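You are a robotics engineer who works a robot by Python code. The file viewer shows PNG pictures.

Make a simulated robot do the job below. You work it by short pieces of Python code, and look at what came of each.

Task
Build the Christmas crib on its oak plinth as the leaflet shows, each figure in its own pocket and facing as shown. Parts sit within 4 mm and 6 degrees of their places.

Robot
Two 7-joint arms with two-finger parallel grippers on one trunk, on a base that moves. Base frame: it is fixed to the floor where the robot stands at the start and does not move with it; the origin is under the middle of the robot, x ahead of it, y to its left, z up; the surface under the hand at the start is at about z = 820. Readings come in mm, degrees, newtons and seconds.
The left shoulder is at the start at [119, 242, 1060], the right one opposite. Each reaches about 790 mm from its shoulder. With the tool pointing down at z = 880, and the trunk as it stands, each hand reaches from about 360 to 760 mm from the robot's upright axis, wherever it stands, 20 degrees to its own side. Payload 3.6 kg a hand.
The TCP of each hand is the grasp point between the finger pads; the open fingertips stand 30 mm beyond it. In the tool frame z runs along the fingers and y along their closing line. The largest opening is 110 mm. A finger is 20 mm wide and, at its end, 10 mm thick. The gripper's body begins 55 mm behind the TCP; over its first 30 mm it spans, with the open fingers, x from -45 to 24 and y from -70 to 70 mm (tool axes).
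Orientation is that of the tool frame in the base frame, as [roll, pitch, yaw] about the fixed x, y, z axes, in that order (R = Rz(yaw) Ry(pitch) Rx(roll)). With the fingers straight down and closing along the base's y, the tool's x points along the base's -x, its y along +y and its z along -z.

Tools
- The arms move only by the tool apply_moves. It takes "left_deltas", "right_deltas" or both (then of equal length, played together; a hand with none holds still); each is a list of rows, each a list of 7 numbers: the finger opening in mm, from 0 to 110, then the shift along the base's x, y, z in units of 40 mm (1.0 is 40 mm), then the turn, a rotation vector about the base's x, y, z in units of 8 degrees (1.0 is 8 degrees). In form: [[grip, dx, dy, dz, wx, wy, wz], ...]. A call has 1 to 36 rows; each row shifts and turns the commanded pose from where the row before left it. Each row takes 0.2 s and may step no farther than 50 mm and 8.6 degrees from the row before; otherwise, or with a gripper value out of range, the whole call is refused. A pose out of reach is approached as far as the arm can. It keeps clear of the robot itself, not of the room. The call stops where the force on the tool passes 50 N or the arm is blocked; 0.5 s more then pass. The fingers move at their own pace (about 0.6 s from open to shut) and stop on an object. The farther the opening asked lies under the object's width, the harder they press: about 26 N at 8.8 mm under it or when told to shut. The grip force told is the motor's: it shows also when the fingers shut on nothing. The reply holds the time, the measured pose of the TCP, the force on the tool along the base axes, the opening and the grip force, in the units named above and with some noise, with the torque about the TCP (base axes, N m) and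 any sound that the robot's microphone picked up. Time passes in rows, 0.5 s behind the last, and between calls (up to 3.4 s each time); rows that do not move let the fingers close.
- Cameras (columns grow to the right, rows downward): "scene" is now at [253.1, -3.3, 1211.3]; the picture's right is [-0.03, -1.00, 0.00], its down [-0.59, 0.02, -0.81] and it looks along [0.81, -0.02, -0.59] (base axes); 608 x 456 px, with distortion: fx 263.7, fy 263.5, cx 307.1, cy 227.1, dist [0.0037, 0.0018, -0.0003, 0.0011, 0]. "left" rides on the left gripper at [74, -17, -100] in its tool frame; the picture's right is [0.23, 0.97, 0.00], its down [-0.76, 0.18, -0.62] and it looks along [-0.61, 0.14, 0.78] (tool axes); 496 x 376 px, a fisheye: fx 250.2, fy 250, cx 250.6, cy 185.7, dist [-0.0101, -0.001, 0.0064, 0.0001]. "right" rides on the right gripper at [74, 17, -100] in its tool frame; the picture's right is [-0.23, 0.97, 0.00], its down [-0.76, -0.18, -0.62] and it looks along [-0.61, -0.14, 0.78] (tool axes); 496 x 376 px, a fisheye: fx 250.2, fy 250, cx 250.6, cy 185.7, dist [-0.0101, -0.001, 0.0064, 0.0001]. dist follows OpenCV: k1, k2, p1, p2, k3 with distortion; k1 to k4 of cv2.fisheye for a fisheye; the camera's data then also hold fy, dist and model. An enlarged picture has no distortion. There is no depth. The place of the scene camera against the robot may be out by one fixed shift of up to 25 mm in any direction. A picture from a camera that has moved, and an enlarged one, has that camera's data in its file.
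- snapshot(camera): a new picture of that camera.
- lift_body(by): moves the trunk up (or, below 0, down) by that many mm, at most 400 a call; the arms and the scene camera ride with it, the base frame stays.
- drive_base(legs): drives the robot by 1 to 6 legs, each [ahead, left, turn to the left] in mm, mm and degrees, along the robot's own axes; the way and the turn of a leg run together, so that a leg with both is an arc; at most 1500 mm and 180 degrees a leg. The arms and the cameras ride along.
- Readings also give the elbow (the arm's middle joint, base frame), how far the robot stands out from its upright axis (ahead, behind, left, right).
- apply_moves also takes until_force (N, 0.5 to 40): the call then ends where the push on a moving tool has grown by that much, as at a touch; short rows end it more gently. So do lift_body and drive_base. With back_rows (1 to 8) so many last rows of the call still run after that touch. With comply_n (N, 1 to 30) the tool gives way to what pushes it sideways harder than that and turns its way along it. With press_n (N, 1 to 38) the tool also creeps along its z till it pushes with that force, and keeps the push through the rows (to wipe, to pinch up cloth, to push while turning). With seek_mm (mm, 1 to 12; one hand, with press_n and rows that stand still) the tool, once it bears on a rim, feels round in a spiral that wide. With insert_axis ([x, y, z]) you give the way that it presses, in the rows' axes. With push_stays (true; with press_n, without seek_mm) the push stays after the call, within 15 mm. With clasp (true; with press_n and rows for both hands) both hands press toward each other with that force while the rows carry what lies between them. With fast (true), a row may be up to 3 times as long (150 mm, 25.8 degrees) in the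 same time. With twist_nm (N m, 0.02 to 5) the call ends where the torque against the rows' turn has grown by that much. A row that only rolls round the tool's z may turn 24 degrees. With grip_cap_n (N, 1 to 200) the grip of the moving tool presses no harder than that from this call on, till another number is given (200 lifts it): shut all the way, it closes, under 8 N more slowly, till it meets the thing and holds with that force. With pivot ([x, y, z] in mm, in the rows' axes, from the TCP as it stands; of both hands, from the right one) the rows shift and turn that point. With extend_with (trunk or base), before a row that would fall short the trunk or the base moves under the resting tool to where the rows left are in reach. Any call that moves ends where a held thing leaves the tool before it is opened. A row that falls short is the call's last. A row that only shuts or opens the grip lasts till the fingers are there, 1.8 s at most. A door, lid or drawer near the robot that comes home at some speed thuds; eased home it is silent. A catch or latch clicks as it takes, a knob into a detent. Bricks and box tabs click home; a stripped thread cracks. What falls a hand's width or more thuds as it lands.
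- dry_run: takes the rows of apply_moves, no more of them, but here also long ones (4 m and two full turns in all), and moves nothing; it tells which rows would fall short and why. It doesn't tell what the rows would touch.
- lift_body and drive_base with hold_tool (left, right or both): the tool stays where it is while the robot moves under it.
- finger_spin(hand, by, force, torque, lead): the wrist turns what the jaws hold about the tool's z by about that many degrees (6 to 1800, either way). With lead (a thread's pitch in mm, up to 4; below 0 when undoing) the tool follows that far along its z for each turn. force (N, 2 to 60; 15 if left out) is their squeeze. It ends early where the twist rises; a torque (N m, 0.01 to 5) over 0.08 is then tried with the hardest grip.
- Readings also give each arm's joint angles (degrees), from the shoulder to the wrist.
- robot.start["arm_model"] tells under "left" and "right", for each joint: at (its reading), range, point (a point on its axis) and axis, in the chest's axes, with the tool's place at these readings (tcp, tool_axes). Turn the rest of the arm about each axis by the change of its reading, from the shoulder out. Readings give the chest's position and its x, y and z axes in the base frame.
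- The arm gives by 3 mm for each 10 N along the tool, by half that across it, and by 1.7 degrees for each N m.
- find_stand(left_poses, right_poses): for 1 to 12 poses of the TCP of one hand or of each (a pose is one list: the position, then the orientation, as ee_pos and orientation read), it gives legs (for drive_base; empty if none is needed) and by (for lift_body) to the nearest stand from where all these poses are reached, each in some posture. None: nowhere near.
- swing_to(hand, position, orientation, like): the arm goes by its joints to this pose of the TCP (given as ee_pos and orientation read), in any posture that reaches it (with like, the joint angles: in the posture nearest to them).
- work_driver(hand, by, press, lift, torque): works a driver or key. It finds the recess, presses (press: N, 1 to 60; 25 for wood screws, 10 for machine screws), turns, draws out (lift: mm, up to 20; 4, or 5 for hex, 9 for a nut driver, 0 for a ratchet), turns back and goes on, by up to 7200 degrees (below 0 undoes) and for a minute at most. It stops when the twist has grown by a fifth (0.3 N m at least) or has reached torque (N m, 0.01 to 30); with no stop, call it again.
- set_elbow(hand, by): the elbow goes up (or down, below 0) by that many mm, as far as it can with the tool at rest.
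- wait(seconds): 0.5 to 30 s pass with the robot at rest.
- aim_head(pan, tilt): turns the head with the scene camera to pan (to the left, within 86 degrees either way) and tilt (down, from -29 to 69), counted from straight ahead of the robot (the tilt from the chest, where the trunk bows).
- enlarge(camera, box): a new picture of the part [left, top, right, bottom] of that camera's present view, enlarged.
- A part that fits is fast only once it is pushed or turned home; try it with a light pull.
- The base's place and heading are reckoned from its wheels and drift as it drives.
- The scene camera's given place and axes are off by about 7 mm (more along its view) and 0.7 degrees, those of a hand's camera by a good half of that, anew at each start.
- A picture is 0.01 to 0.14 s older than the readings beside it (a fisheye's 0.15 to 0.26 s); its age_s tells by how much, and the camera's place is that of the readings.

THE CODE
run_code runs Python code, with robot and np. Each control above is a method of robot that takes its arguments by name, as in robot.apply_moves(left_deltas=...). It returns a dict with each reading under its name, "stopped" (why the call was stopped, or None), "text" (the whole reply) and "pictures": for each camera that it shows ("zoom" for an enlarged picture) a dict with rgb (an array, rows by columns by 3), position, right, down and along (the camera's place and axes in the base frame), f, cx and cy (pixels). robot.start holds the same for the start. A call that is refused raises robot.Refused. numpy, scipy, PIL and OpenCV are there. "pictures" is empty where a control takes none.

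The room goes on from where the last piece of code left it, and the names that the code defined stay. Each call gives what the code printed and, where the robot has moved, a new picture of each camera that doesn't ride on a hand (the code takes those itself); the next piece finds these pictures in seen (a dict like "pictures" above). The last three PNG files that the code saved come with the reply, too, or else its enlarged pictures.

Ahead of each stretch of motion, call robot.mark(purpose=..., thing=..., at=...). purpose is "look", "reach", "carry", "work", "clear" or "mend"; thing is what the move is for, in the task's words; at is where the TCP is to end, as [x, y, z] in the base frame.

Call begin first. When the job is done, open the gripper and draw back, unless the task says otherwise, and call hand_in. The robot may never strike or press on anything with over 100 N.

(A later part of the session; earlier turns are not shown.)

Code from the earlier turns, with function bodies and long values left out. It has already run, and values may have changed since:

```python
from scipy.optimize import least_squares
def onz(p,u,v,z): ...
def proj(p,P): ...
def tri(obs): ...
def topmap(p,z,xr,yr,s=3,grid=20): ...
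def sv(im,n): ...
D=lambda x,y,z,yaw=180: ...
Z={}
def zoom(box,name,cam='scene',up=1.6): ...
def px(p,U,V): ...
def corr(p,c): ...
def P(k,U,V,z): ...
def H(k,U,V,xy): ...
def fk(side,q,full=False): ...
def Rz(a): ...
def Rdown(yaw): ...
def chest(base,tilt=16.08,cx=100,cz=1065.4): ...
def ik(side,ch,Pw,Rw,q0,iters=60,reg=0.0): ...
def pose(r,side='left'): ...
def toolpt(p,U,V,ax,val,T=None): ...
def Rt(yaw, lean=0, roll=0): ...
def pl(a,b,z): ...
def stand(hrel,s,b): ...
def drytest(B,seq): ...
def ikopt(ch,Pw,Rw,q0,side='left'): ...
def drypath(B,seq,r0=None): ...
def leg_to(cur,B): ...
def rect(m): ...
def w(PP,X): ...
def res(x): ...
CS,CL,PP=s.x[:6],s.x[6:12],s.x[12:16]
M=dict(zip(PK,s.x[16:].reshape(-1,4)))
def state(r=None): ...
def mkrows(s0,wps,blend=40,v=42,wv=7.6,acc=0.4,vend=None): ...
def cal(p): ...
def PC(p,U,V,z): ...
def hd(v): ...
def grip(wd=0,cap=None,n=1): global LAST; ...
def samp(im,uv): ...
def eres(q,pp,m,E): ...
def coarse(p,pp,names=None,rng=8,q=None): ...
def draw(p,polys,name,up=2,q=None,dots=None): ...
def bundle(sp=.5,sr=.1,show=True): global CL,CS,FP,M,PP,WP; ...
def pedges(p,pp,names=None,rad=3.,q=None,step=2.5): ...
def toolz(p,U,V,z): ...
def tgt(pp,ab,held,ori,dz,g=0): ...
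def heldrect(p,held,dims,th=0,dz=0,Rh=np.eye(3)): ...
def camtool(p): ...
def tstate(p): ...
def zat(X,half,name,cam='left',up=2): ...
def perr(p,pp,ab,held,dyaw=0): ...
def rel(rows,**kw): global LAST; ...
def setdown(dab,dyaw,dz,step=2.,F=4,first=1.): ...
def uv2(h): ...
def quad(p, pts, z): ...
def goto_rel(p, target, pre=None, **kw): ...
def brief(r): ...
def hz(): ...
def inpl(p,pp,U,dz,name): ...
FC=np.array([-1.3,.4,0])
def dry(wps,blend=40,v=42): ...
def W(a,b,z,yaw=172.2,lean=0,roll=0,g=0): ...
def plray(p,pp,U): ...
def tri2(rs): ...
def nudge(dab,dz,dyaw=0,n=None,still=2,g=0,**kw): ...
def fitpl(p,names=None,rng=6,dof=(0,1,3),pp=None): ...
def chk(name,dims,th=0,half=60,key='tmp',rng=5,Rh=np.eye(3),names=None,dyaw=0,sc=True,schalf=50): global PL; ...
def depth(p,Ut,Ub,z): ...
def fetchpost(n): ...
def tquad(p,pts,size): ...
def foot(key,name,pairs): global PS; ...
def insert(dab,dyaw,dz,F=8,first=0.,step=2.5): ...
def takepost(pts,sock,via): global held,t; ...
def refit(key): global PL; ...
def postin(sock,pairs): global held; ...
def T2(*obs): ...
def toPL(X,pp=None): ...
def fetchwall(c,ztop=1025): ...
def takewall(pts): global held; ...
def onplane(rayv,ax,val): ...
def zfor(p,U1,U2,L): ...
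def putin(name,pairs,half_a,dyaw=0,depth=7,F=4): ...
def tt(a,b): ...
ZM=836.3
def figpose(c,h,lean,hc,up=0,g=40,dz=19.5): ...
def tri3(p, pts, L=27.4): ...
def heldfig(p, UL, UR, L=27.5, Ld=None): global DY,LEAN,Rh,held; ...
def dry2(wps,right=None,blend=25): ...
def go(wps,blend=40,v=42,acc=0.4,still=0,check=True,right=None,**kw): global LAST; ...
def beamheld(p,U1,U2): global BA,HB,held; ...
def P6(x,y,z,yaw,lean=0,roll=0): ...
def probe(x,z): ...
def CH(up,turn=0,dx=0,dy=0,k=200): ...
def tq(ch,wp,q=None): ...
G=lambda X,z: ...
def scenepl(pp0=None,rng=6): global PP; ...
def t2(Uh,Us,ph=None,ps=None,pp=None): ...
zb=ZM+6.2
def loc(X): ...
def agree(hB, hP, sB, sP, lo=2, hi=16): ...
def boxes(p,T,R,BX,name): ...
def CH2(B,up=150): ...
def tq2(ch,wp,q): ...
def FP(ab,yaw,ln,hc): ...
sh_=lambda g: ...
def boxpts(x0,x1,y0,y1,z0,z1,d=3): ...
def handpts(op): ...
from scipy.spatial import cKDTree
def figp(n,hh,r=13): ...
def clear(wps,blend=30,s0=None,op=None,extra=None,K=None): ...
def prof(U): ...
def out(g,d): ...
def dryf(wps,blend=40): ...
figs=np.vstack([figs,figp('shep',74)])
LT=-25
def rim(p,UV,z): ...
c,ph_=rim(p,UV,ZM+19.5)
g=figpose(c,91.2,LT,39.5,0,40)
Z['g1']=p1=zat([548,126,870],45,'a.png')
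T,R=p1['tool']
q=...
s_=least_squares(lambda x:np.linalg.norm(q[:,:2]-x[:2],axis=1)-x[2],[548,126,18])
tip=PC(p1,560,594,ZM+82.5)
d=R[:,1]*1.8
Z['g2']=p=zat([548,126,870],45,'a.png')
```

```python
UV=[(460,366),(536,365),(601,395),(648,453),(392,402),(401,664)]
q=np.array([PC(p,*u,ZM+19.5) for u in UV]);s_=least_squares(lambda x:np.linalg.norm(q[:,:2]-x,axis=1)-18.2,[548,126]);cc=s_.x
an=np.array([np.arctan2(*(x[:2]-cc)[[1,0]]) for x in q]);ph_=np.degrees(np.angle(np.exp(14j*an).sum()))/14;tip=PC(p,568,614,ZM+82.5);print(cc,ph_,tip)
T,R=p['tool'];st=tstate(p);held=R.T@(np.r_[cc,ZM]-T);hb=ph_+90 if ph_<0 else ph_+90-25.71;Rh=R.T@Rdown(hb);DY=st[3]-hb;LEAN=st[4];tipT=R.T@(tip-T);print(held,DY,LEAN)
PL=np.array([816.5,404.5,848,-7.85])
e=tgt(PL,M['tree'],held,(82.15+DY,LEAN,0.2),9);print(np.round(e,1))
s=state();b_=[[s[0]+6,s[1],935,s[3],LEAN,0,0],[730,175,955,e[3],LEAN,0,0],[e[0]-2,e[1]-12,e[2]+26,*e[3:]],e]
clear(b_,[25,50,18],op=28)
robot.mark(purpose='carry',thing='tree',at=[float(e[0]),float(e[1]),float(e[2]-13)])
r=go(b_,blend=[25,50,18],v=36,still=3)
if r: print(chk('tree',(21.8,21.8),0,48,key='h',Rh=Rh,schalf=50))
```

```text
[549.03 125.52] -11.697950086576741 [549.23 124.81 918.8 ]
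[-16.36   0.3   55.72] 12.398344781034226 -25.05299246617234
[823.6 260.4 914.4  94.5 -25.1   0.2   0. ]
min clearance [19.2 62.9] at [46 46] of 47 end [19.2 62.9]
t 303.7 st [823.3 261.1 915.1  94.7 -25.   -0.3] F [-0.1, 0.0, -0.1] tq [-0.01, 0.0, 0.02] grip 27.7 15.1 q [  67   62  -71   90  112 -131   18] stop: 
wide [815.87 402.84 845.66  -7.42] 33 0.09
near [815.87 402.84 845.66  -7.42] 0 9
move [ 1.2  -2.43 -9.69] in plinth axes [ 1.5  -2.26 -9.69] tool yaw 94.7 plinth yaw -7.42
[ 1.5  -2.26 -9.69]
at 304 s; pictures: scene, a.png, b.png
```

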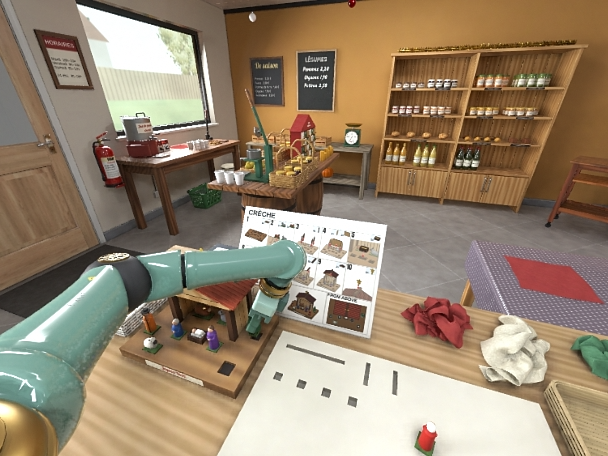

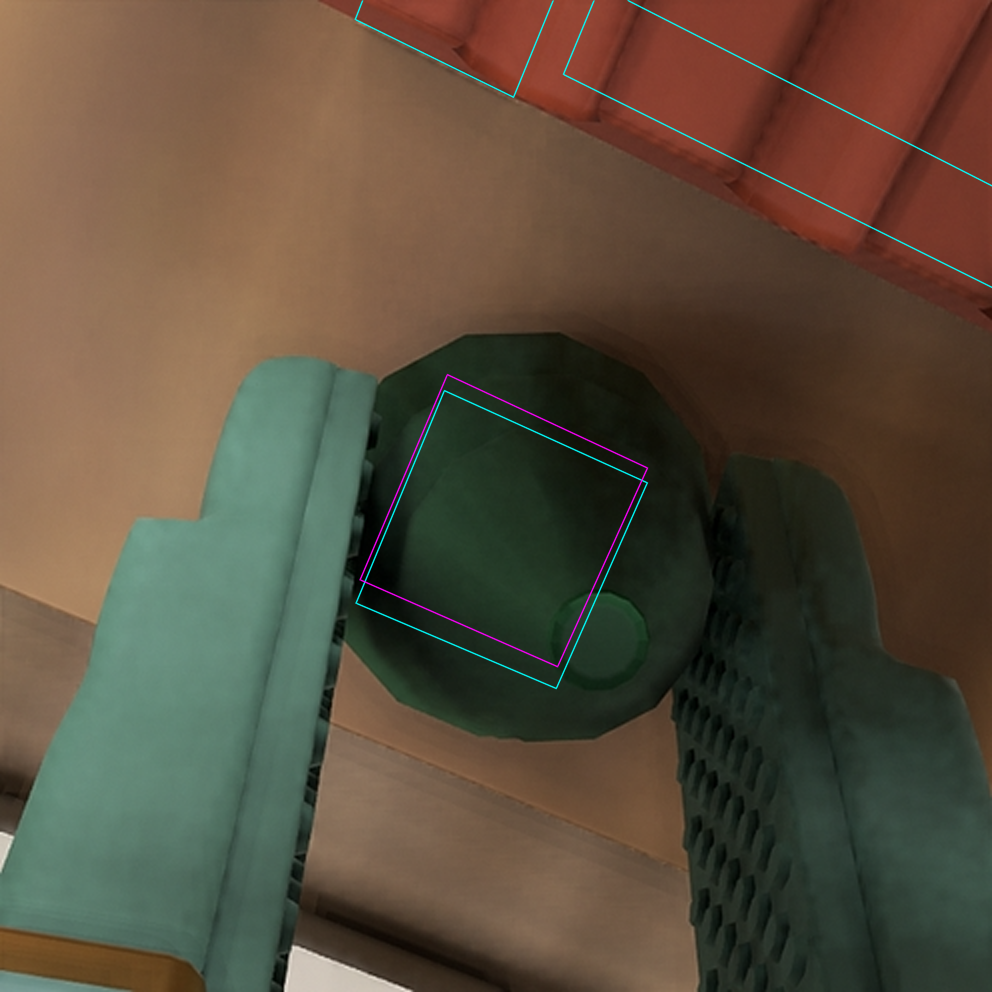

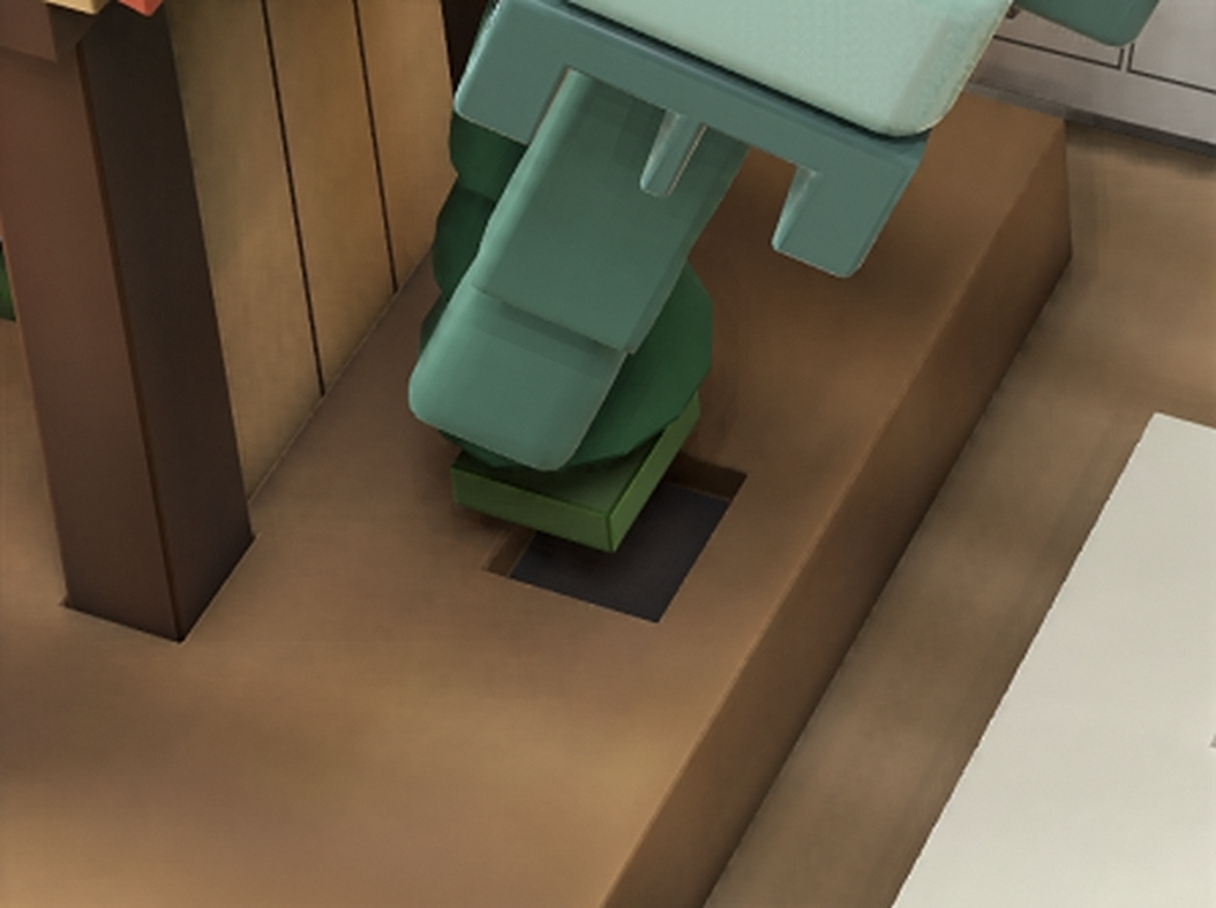

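```python
PS=scenepl();ps=Z['hs'];ph=Z['h']
Pk=np.array([onplane(plray(ps,PS,U),2,0) for U in ((482,567),(659,623),(747,473))]);pc=(Pk[0]+Pk[2])/2;print('pocket',pc,np.linalg.norm(Pk[0]-Pk[1]),np.linalg.norm(Pk[2]-Pk[1]))
eS=np.array([onplane(plray(ps,PS,U),2,0) for U in ((604,905),(812,527),(1062,116))]);print('edge scene',eS[:,:2].tolist())
eH=np.array([onplane(plray(ph,PL,U),2,0) for U in ((0,584),(335,723),(687,868))]);print('edge hand',eH[:,:2].tolist())
T,R=ph['tool'];bt=toPL(R@held+T);print('base by hand',bt-[*M['tree'][:2],0],'tip now in tool',toolz(ph,601,640,tipT[2]),tipT)
q=np.array([toPL(PC(ph,*u,PL[2]+bt[2]+19.5)) for u in ((465,335),(560,333),(645,372),(700,443),(382,381),(396,701))]);s_=least_squares(lambda x:np.linalg.norm(q[:,:2]-x[:2],axis=1)-x[2],[25,-133,18]);print('rim',s_.x-[*M['tree'][:2],0])
for dz in (8,9,10,11,12):
    B=np.array([onplane(plray(ps,PS,U),2,dz) for U in ((454,501),(612,553),(701,411))]);print(dz,((B[0]+B[2])/2-pc)[:2],'size',np.linalg.norm(B[0]-B[1]).round(2),np.linalg.norm(B[2]-B[1]).round(2),'ang',round(hd(B[0]-B[1])-90,1),round(hd(B[2]-B[1]),1))
```

```text
scene wide [812.68 401.14 849.43  -7.93] 178 0.26
pocket [  25.09 -133.06    0.  ] 24.466318165557023 23.585830476268363
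edge scene [[-23.379524289837775, -158.03489245659458], [32.03068274594932, -156.56228640802686], [103.8941611447575, -157.72412932806785]]
edge hand [[-21.047019224181284, -157.7794262725002], [16.154198227753447, -157.890735042731], [58.33448491862474, -157.90658907267348]]
base by hand [-1.5   2.26  9.69] tip now in tool [ 17.87   0.29 -19.32] [ 17.94   0.17 -19.32]
rim [-1.36  2.15 18.28]
8 [1.2  5.06] size 22.06 22.72 ang -1.4 -0.1
9 [0.45 4.55] size 22.02 22.68 ang -1.4 -0.1
10 [-0.3   4.04] size 21.98 22.64 ang -1.4 -0.1
11 [-1.04  3.52] size 21.94 22.6 ang -1.4 -0.1
12 [-1.79  3.01] size 21.9 22.55 ang -1.4 -0.1
at 304 s; pictures: 1212_zoom.png
```

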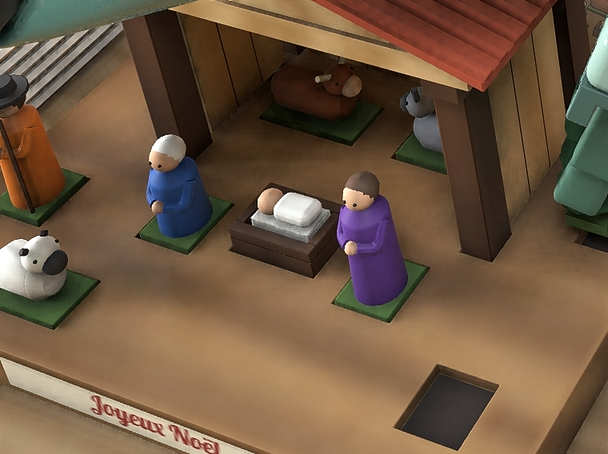

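```python
r=insert([1.8,-2.5],0.4,20,F=3.5,first=7,step=2)
Z['h']=zat(w(PL,[*M['tree'][:2],0]),48,'a.png')
Z['hs']=zat(w(PP,[*M['tree'][:2],10]),50,'b.png','scene')
```

```text
t 306.0 st [824.3 258.4 898.6  95.1 -25.   -0.3] F [-0.6, -0.2, -0.3] tq [-0.02, -0.02, 0.03] grip 27.7 15.5 q [  66   60  -70   88  109 -129   16] stop: stopped in row 8 (left hand): the force on the tool changed by as much as was asked; the commanded pose now li
sank 16.3
at 306 s; pictures: scene, a.png, b.png
```

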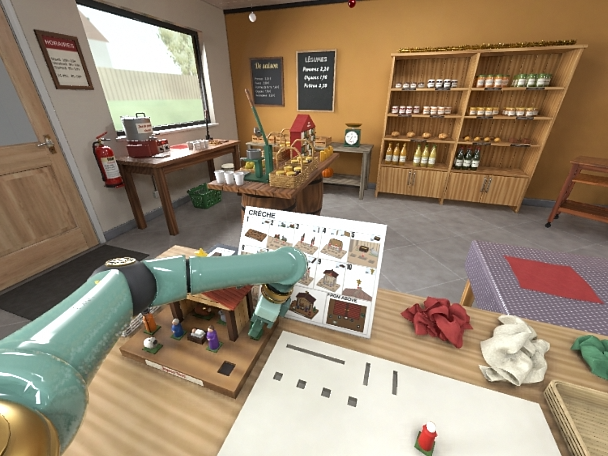

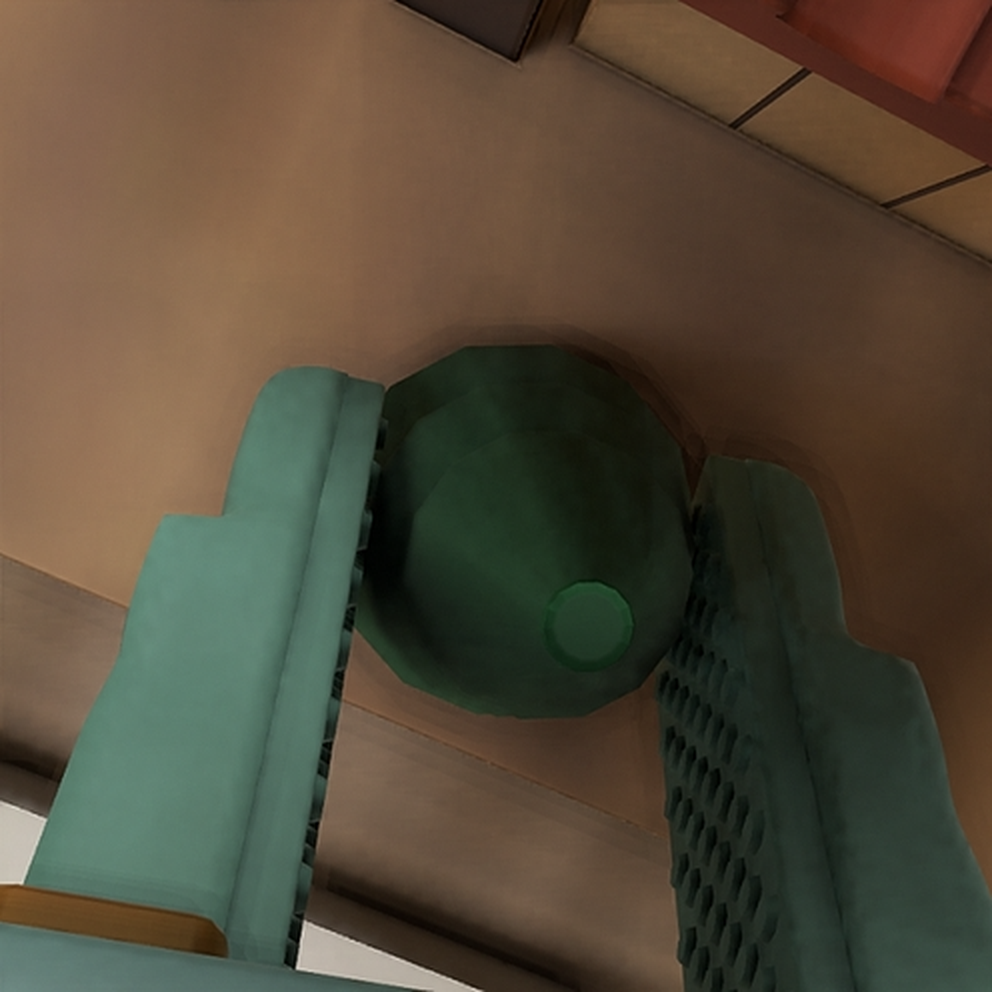

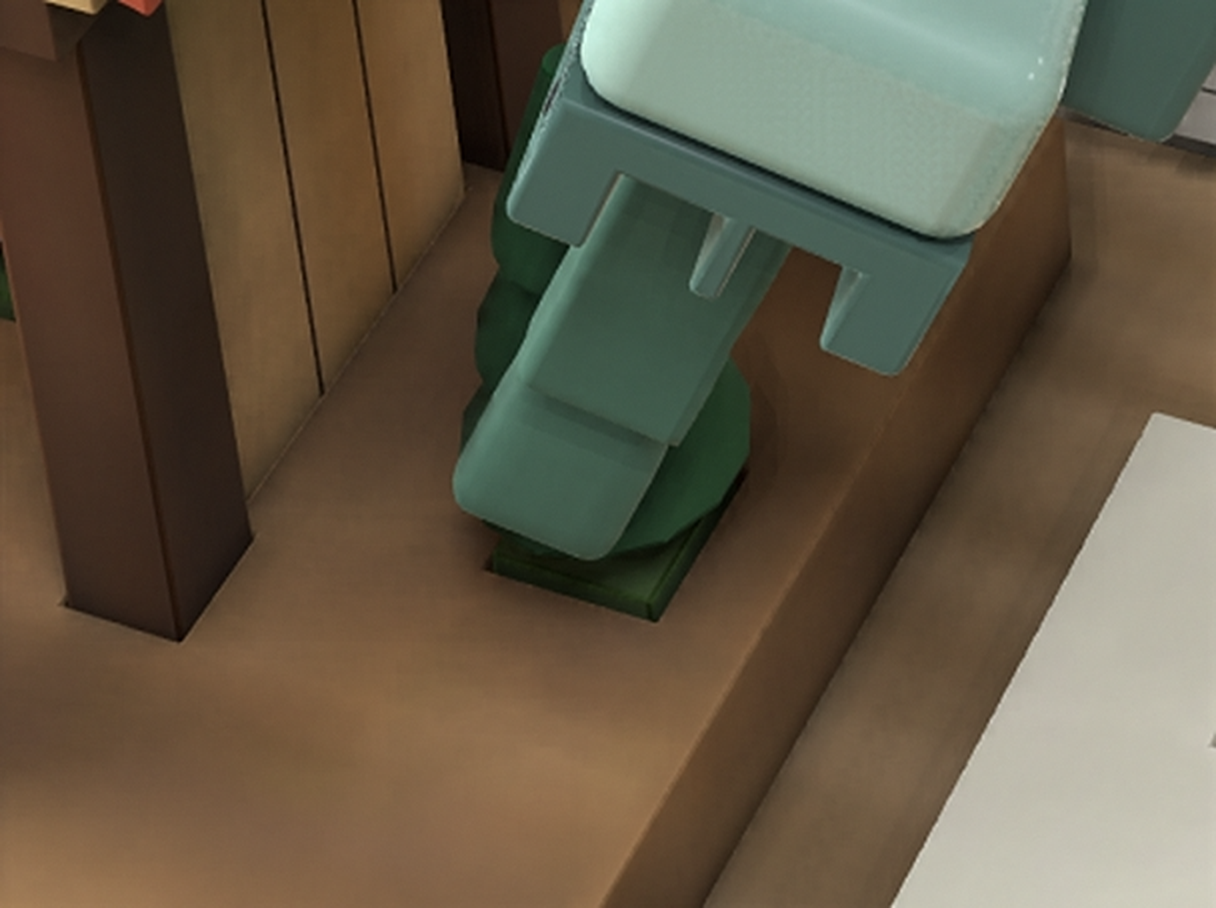

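```python
s=state();u=s[:3]-Rt(*s[3:6])[:,2]*55;LR=-18
gr=figpose([662.5,-102],153.6,LR,39,0,36);rp_=FP(M['red'],-8,LR,39);rp_[6]=0
a_=[[*u,s[3],s[4],0,39],[795,150,970,105,-22,0,38],out(gr,100),out(gr,55)]
clear(a_,[18,40,40],op=39)
t=dryf(a_+[gr,[gr[0],gr[1],940,*gr[3:]],[690,170,955,10,LR,0,0],out(rp_,40),rp_]);print(t)
if 'every' in t:
    robot.mark(purpose='clear',thing='tree',at=[float(x) for x in u])
    grip(39)
    robot.mark(purpose='reach',thing='red figure',at=[float(x) for x in gr[:3]])
    r=go(a_,blend=[18,40,40],still=2)
    if r: Z['g']=p=zat([662,-102,865],45,'a.png');print(tstate(p),r['left_elbow'])
```

```text
min clearance [20.2 62.9] at [0 0] of 60 end [inf inf]
every row is in reach
t 306.7 st [823.9 258.  898.5  95.1 -25.   -0.2] F [-1.3, 0.0, 0.2] tq [0.01, -0.02, 0.02] grip 39.3 0.1 q [  66   60  -71   88  109 -129   16] stop: 
t 310.1 st [ 684.8 -111.5  945.1  153.6  -17.9    0.4] F [0.3, -0.3, 0.1] tq [-0.02, -0.02, -0.03] grip 37.0 0.2 q [  88   15  -90   69  136 -115   95] stop: 
[ 683.31 -111.75  944.52  153.6   -18.11    0.47] [673.8, 143.6, 1156.5]
at 310 s; pictures: scene, a.png
```

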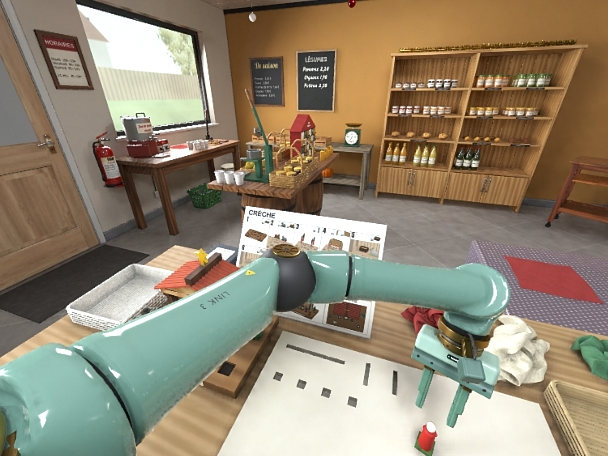

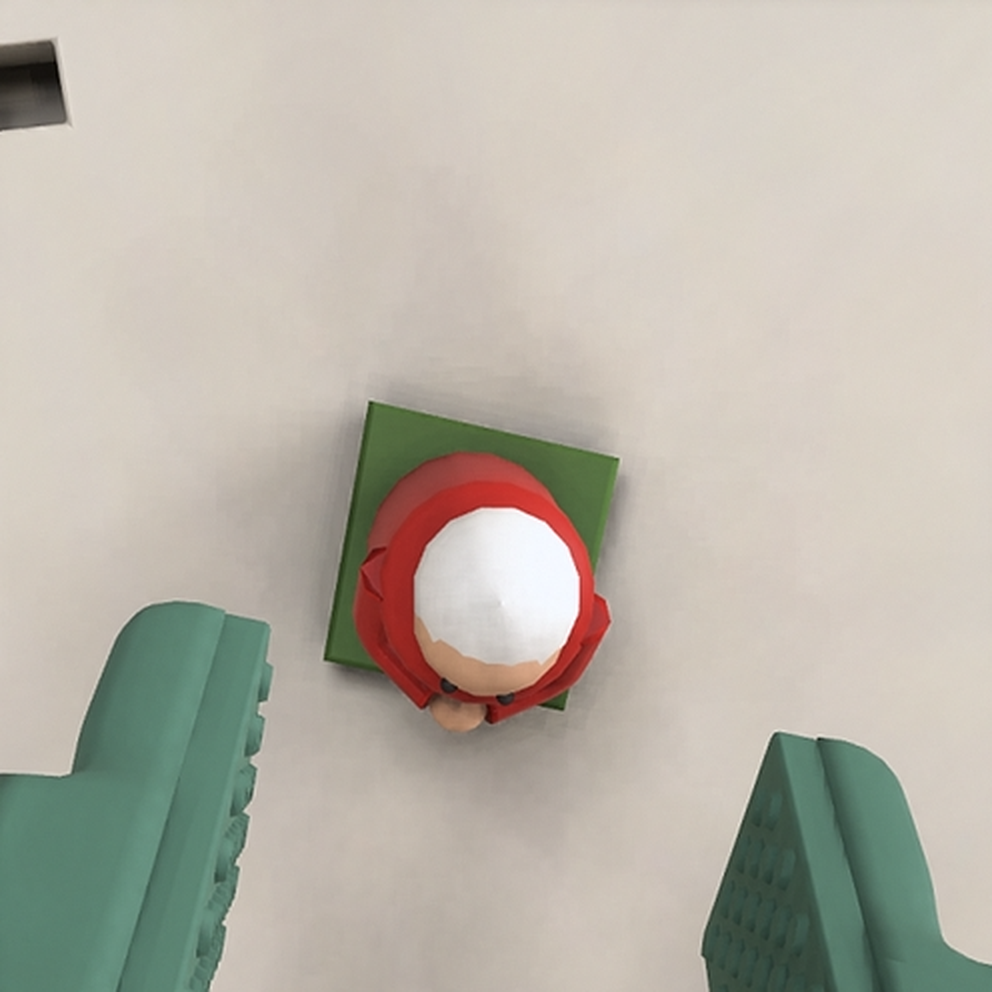

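```python
c,h=quad(p,[(370,401),(620,458),(565,711),(323,660)],zb)
gr=figpose(c,h,LR,39,0,34)
r=goto_rel(p,gr,pre=out(gr,32),v=18,blend=14,still=2)
Z['g1']=p1=zat([*c[:2],865],42,'a.png');print(tstate(p1),np.round(gr,1))
```

```text
centre [ 664.82 -105.02  842.5 ] yaw 153.98 (np.float64(153.9), np.float64(154.1)) len 27.96 wid 27.98
t 311.7 st [ 668.6 -106.8  896.1  153.9  -18.1   -0.4] F [0.6, 0.5, -0.4] tq [-0.02, -0.03, 0.03] grip 34.0 0.0 q [  83   15  -91   70  129 -110   93] stop: 
[ 668.74 -107.84  894.06  153.79  -18.11   -0.36] [ 668.9 -107.5  894.2  154.   -18.     0.    34. ]
at 312 s; pictures: scene, a.png
```

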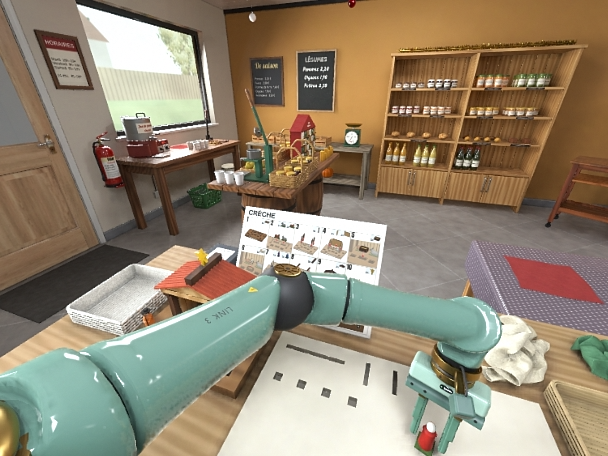

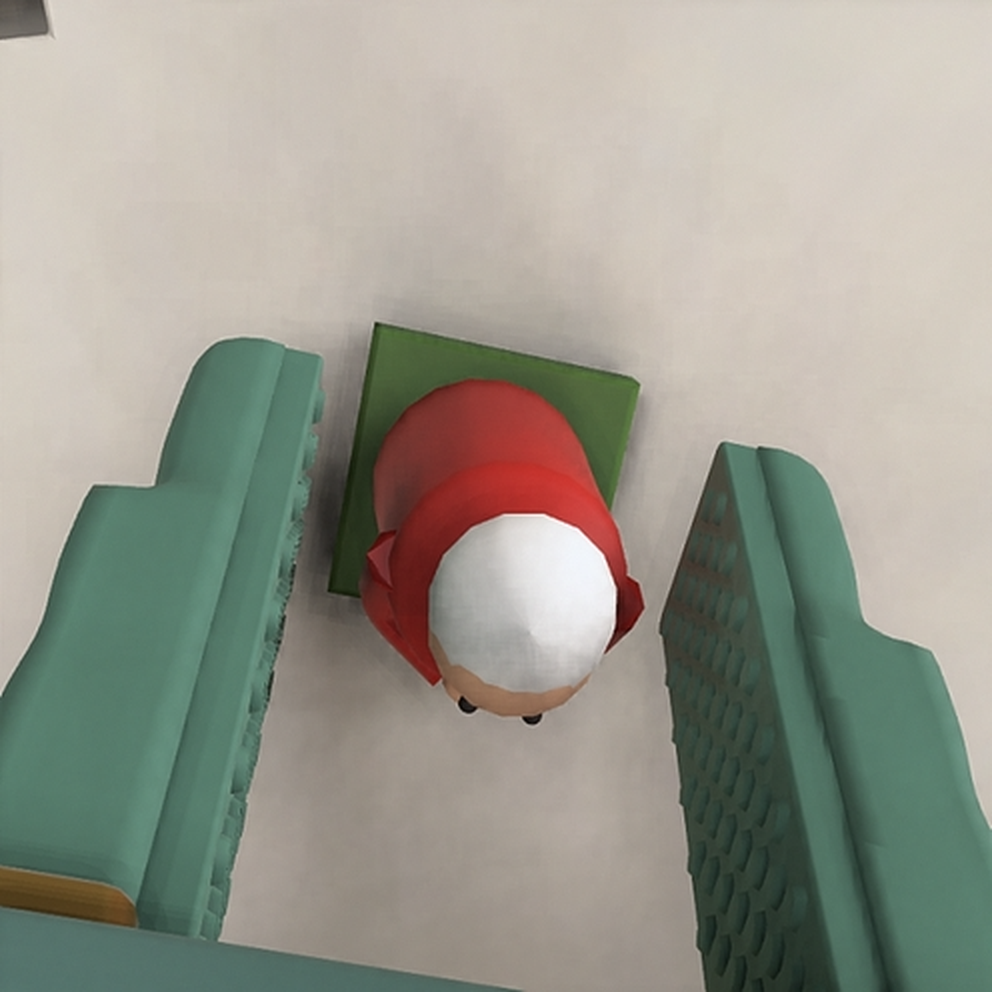

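```python
c,h=tri3(p1,[(375,326),(637,385),(328,592)],27.8)
T,R=p1['tool'];o=R.T@(np.r_[c[:2],c[2]+33]-T);print('body in tool',o)
if abs(o[1]-FC[1])>1.2:
    d=R[:,1]*(o[1]-FC[1]);rel([[30,d[0],d[1],0]])
r=grip(0,15)
r=rel([[0,0,0,0]])
Z['g2']=p=zat([*c[:2],860],40,'a.png');print(tstate(p))
```

```text
z by size 841.7 centre [ 665.3  -105.81  842.62] yaw 154.0 153.4
body in tool [-1.95  0.18 18.76]
t 313.2 st [ 668.1 -106.5  896.1  153.6  -17.9    0. ] F [0.7, 0.6, -0.5] tq [-0.03, -0.03, 0.0] grip 19.8 15.3 q [  83   15  -91   70  129 -109   93] stop: 
t 313.4 st [ 668.1 -106.5  896.1  153.6  -17.9    0. ] F [0.1, -0.7, -0.2] tq [-0.02, 0.0, 0.01] grip 19.8 14.9 q [  83   15  -91   70  129 -109   93] stop: 
[ 667.26 -106.24  895.54  153.7   -17.96    0.04]
at 313 s; pictures: scene, a.png
```

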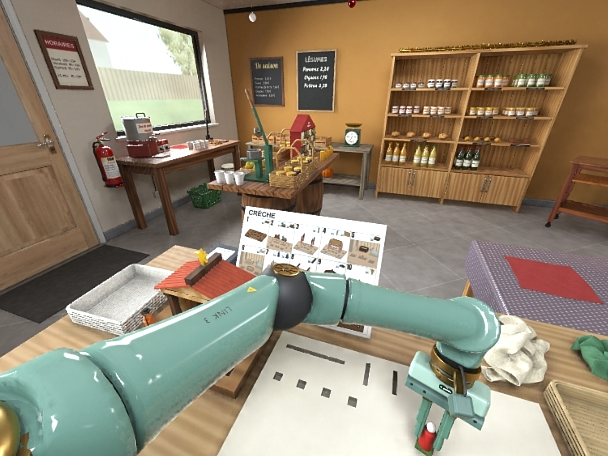

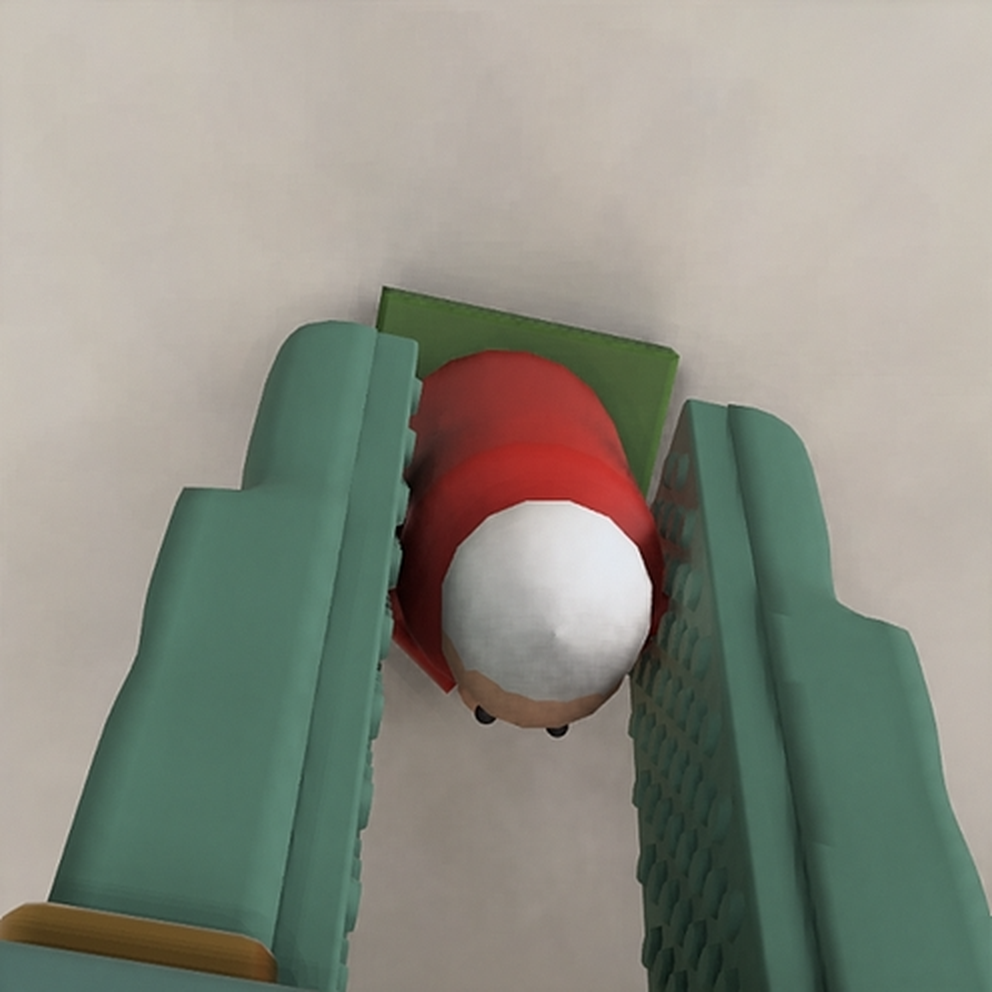

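```python
heldfig(p,(384,286),(672,348),27.5)
PL=np.array([816.3,403.8,847.3,-7.8])
figs=np.vstack([figs,figp('tree',79,16)]);KF=cKDTree(figs)
e=tgt(PL,M['red'],held,(-7.8+DY,LEAN,0),9);print(np.round(e,1))
s=state();b_=[[s[0]+2,s[1]+6,935,146,LEAN,0,0],[690,190,948,5,LEAN,0,0],[e[0]-4,e[1]-10,e[2]+28,*e[3:]],e]
clear(b_+[[e[0],e[1],e[2]-13,*e[3:]]],20,op=30)
robot.mark(purpose='carry',thing='red figure',at=[float(e[0]),float(e[1]),float(e[2]-13)])
r=go(b_,blend=[25,50,18],still=3)
if r: print(chk('red',(27.5,27.5),0,45,key='h',Rh=Rh,schalf=50))
```

```text
z 840.7 held [-13.09  -0.22  53.43] lean -17.96 yaw offset -0.29
[723.8 302.  911.2  -8.1 -18.    0.    0. ]
min clearance [18.8 25.1] at [93 93] of 94 end [18.8 25.1]
t 319.1 st [722.9 300.  910.6  -7.4 -18.1  -0.5] F [-0.5, 0.6, -0.5] tq [0.01, 0.03, -0.01] grip 19.8 15.2 q [ 39 100 -64 129  73 -60 -96] stop: 
wide [815.68 404.82 846.8   -7.69] 55 0.14
near [815.4  404.49 846.8   -7.69] 15 0.04
move [-1.07  2.   -7.96] in plinth axes [-1.33  1.84 -7.96] tool yaw -7.58 plinth yaw -7.69
[-1.33  1.84 -7.96]
at 319 s; pictures: scene, a.png, b.png
```

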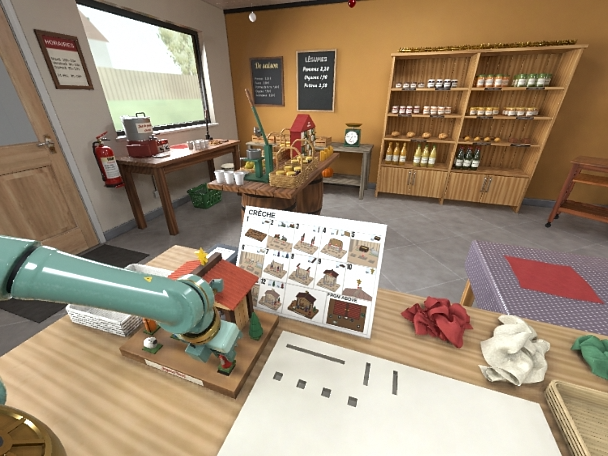

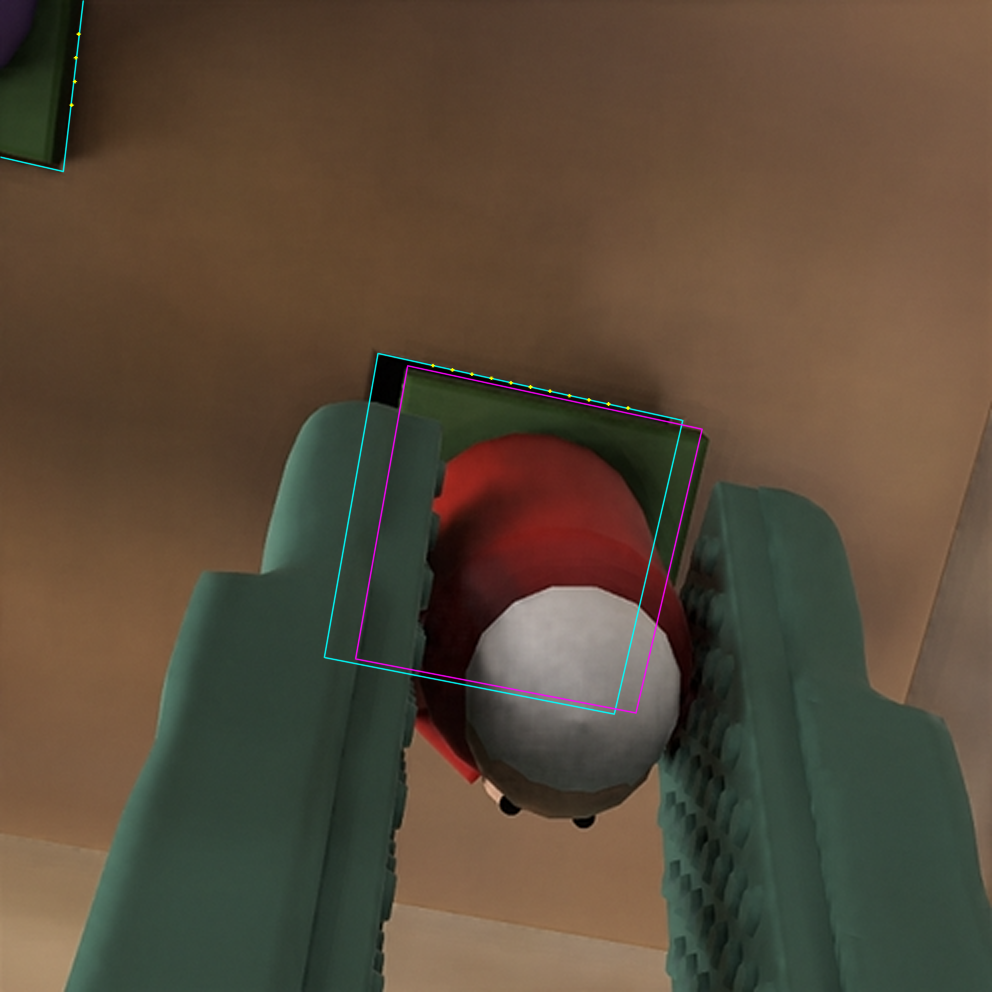

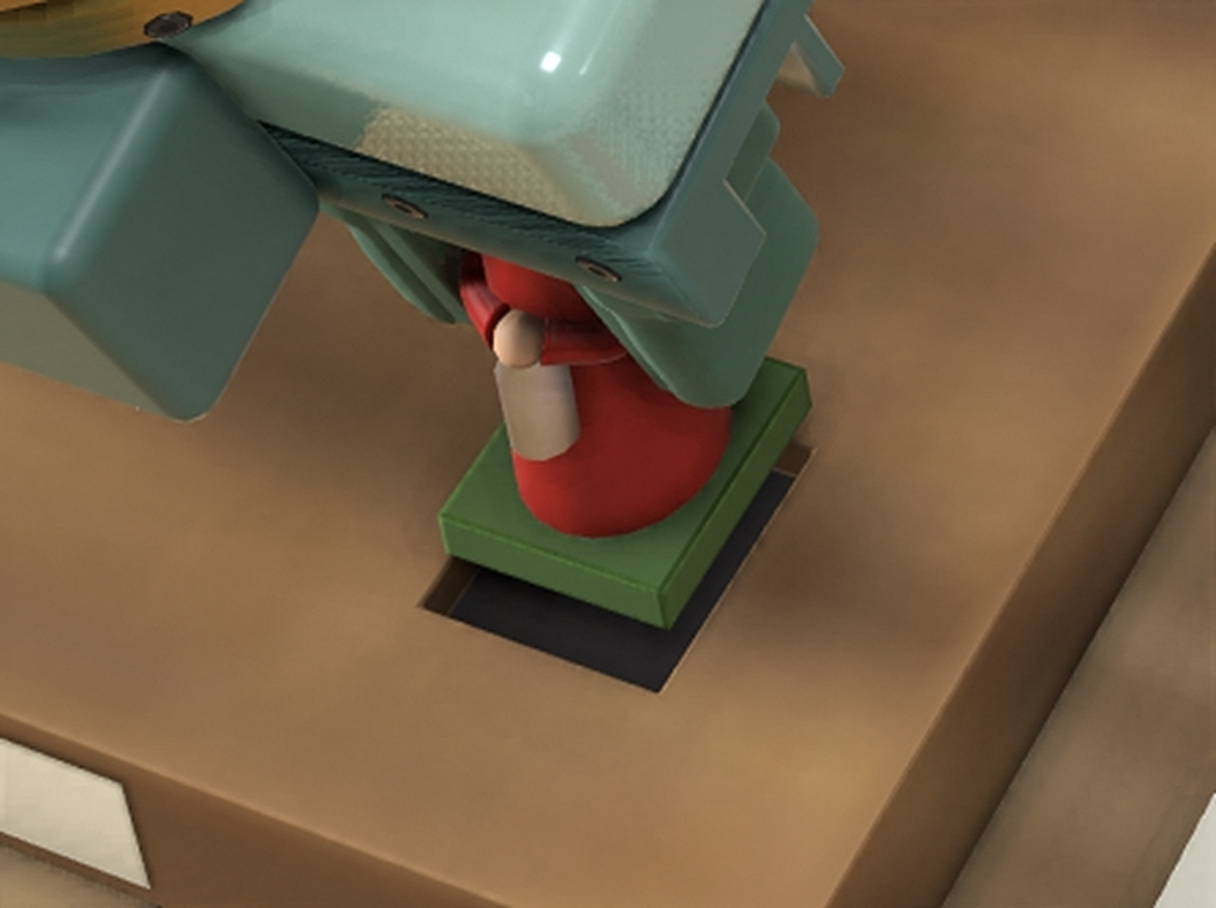

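```python
PS=scenepl();A_=13.75;PA=14.85
o,dz,miss=agree([((407,366),(A_,A_)),((702,429),(A_,-A_))],[((376,352),(PA,PA)),((684,420),(PA,-PA))],[((444,552),(-A_,A_)),((811,408),(A_,-A_)),((668,630),(-A_,-A_))],[((417,606),(-PA,PA)),((816,448),(PA,-PA)),((660,693),(-PA,-PA))])
print(o,dz)
if miss<1.2 and np.abs(o).max()<4.5:
    r=insert(-o,-0.3,dz+8,F=4,first=max(0,dz-4.5),step=2)
    Z['h']=zat(w(PL,[*M['red'][:2],0]),45,'a.png')
    Z['hs']=zat(w(PP,[*M['red'][:2],10]),50,'b.png','scene')
```

```text
scene wide [812.58 400.55 849.77  -8.11] 58 0.24
miss 0.15 dz 7.4 [ 1.19 -1.85] [ 1.07 -1.78] angles hand 0.3 -0.0 scene -0.1 -0.0
[ 1.13 -1.81] 7.400000000000005
t 321.4 st [722.1 304.1 898.2  -8.  -18.2  -0.4] F [-0.3, 0.1, 0.5] tq [0.02, 0.0, 0.02] grip 19.8 15.1 q [ 38 100 -65 128  71 -58 -97] stop: stopped in row 9 (left hand): the force on the tool changed by as much as was asked; the commanded pose now li
sank 11.6
at 321 s; pictures: scene, a.png, b.png
```

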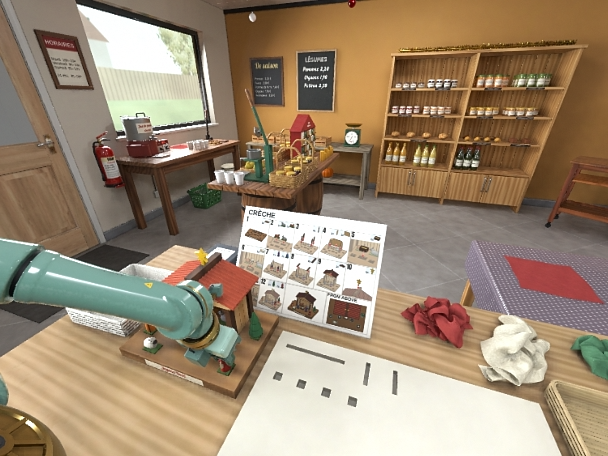

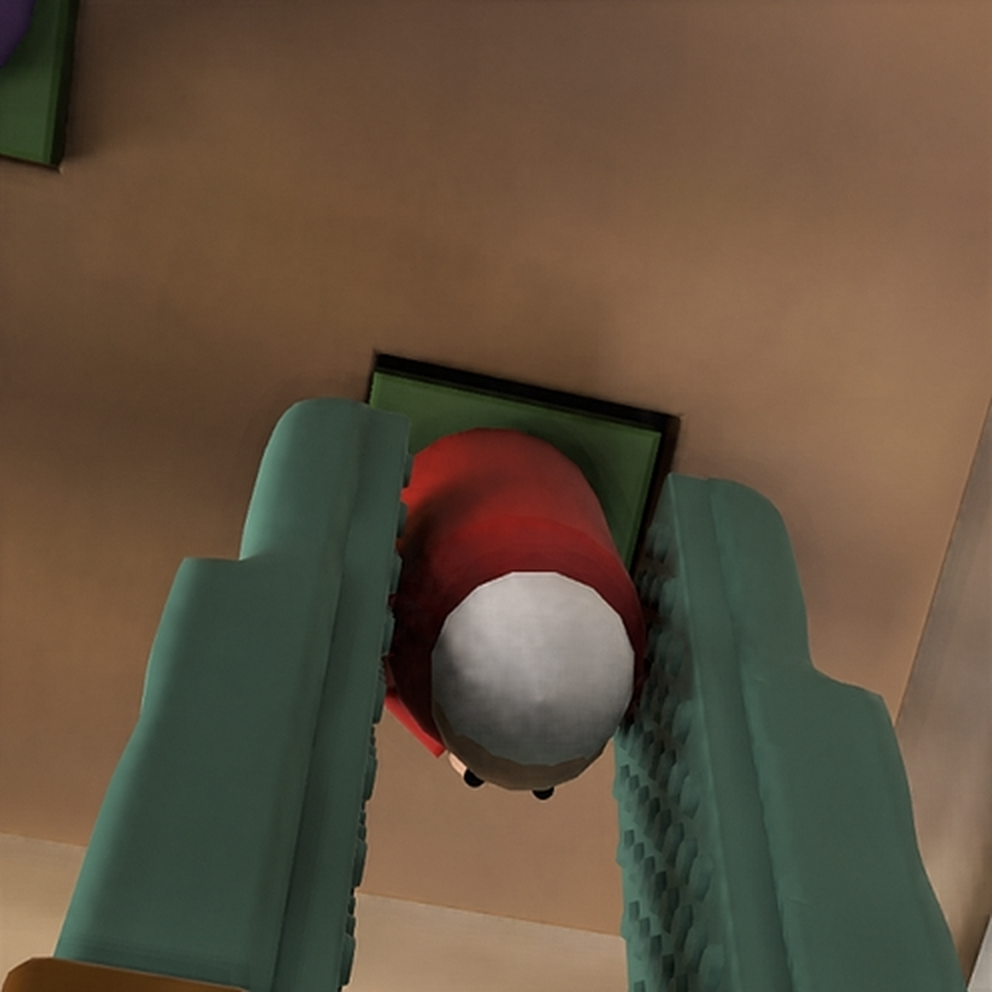

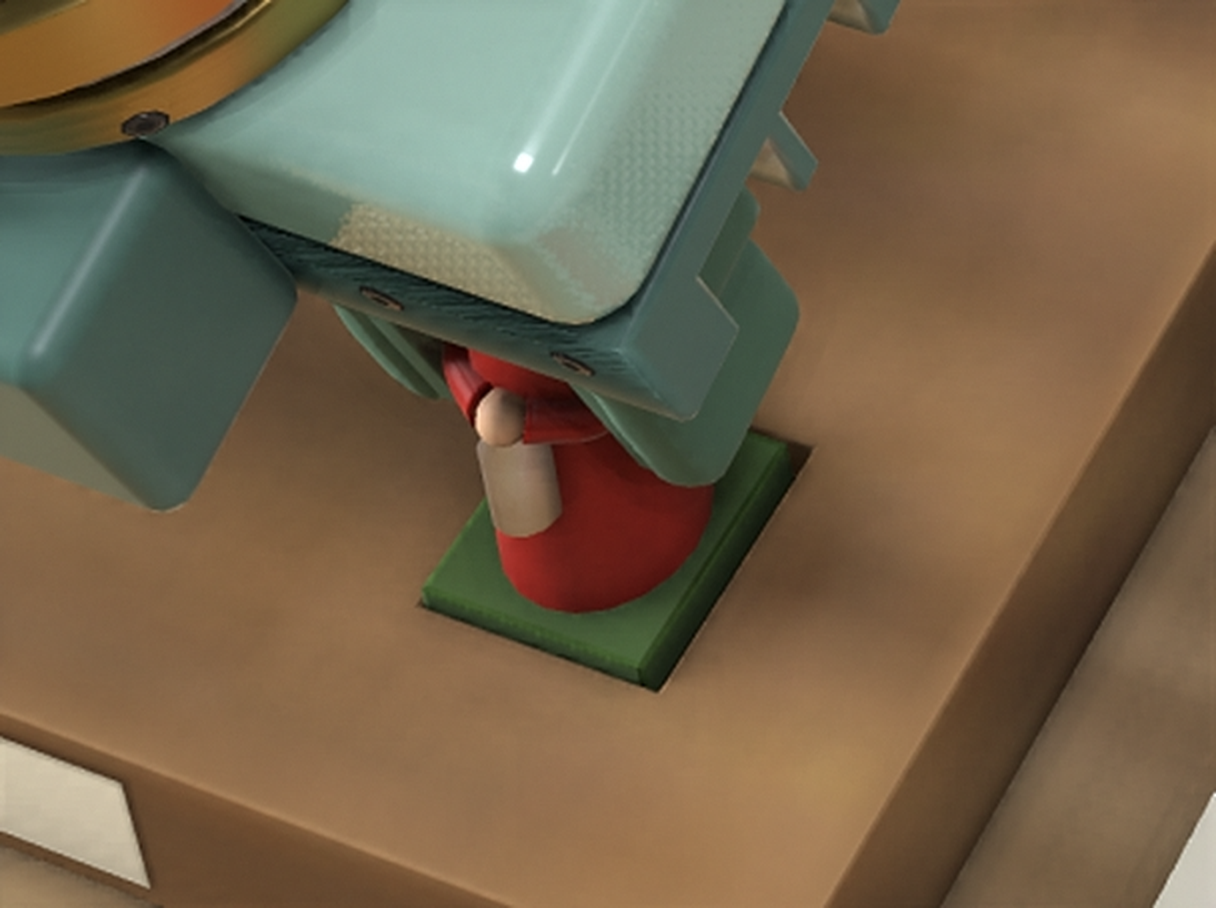

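```python
s=state();u=s[:3]-Rt(*s[3:6])[:,2]*58
a_=[[*u,s[3],s[4],0,31],W(-135,-60,1000,5,-8,g=50),W(-195,150,1010,40,0,g=70)]
figs=np.vstack([figs,figp('red',67)]);KF=cKDTree(figs);clear(a_[1:],40,s0=a_[0],op=50)
t=dryf(a_);print(t,np.round(a_[-1]))
if 'every' in t:
    robot.mark(purpose='clear',thing='red figure',at=[float(x) for x in a_[-1][:3]])
    grip(31)
    r=go(a_,blend=[18,50],still=2);print(r['left_elbow'])
    Z['fin']=zat(w(PP,[0,0,80]),215,'a.png','scene')
    Z['fin2']=zat(w(PP,[-35,0,25]),165,'b.png','scene')
    p=zoom([262,275,372,340],'c.png','scene',2)
```

```text
min clearance [66.3 14.9] at [0 0] of 39 end [inf inf]
every row is in reach [ 642.  579. 1010.   40.    0.    0.   70.]
t 322.1 st [721.8 303.7 898.2  -8.  -18.2  -0.4] F [0.5, 0.1, 0.2] tq [0.05, 0.02, 0.0] grip 30.8 0.1 q [ 38 100 -65 128  71 -58 -97] stop: 
t 324.7 st [ 643.   579.1 1010.6   39.7    0.5   -0. ] F [-0.5, 0.2, 0.3] tq [0.01, -0.01, -0.01] grip 70.1 0.0 q [  49  132  -82  102  136  -67 -129] stop: 
[400.2, 525.7, 1349.2]
at 325 s; pictures: scene, a.png, b.png, c.png
```

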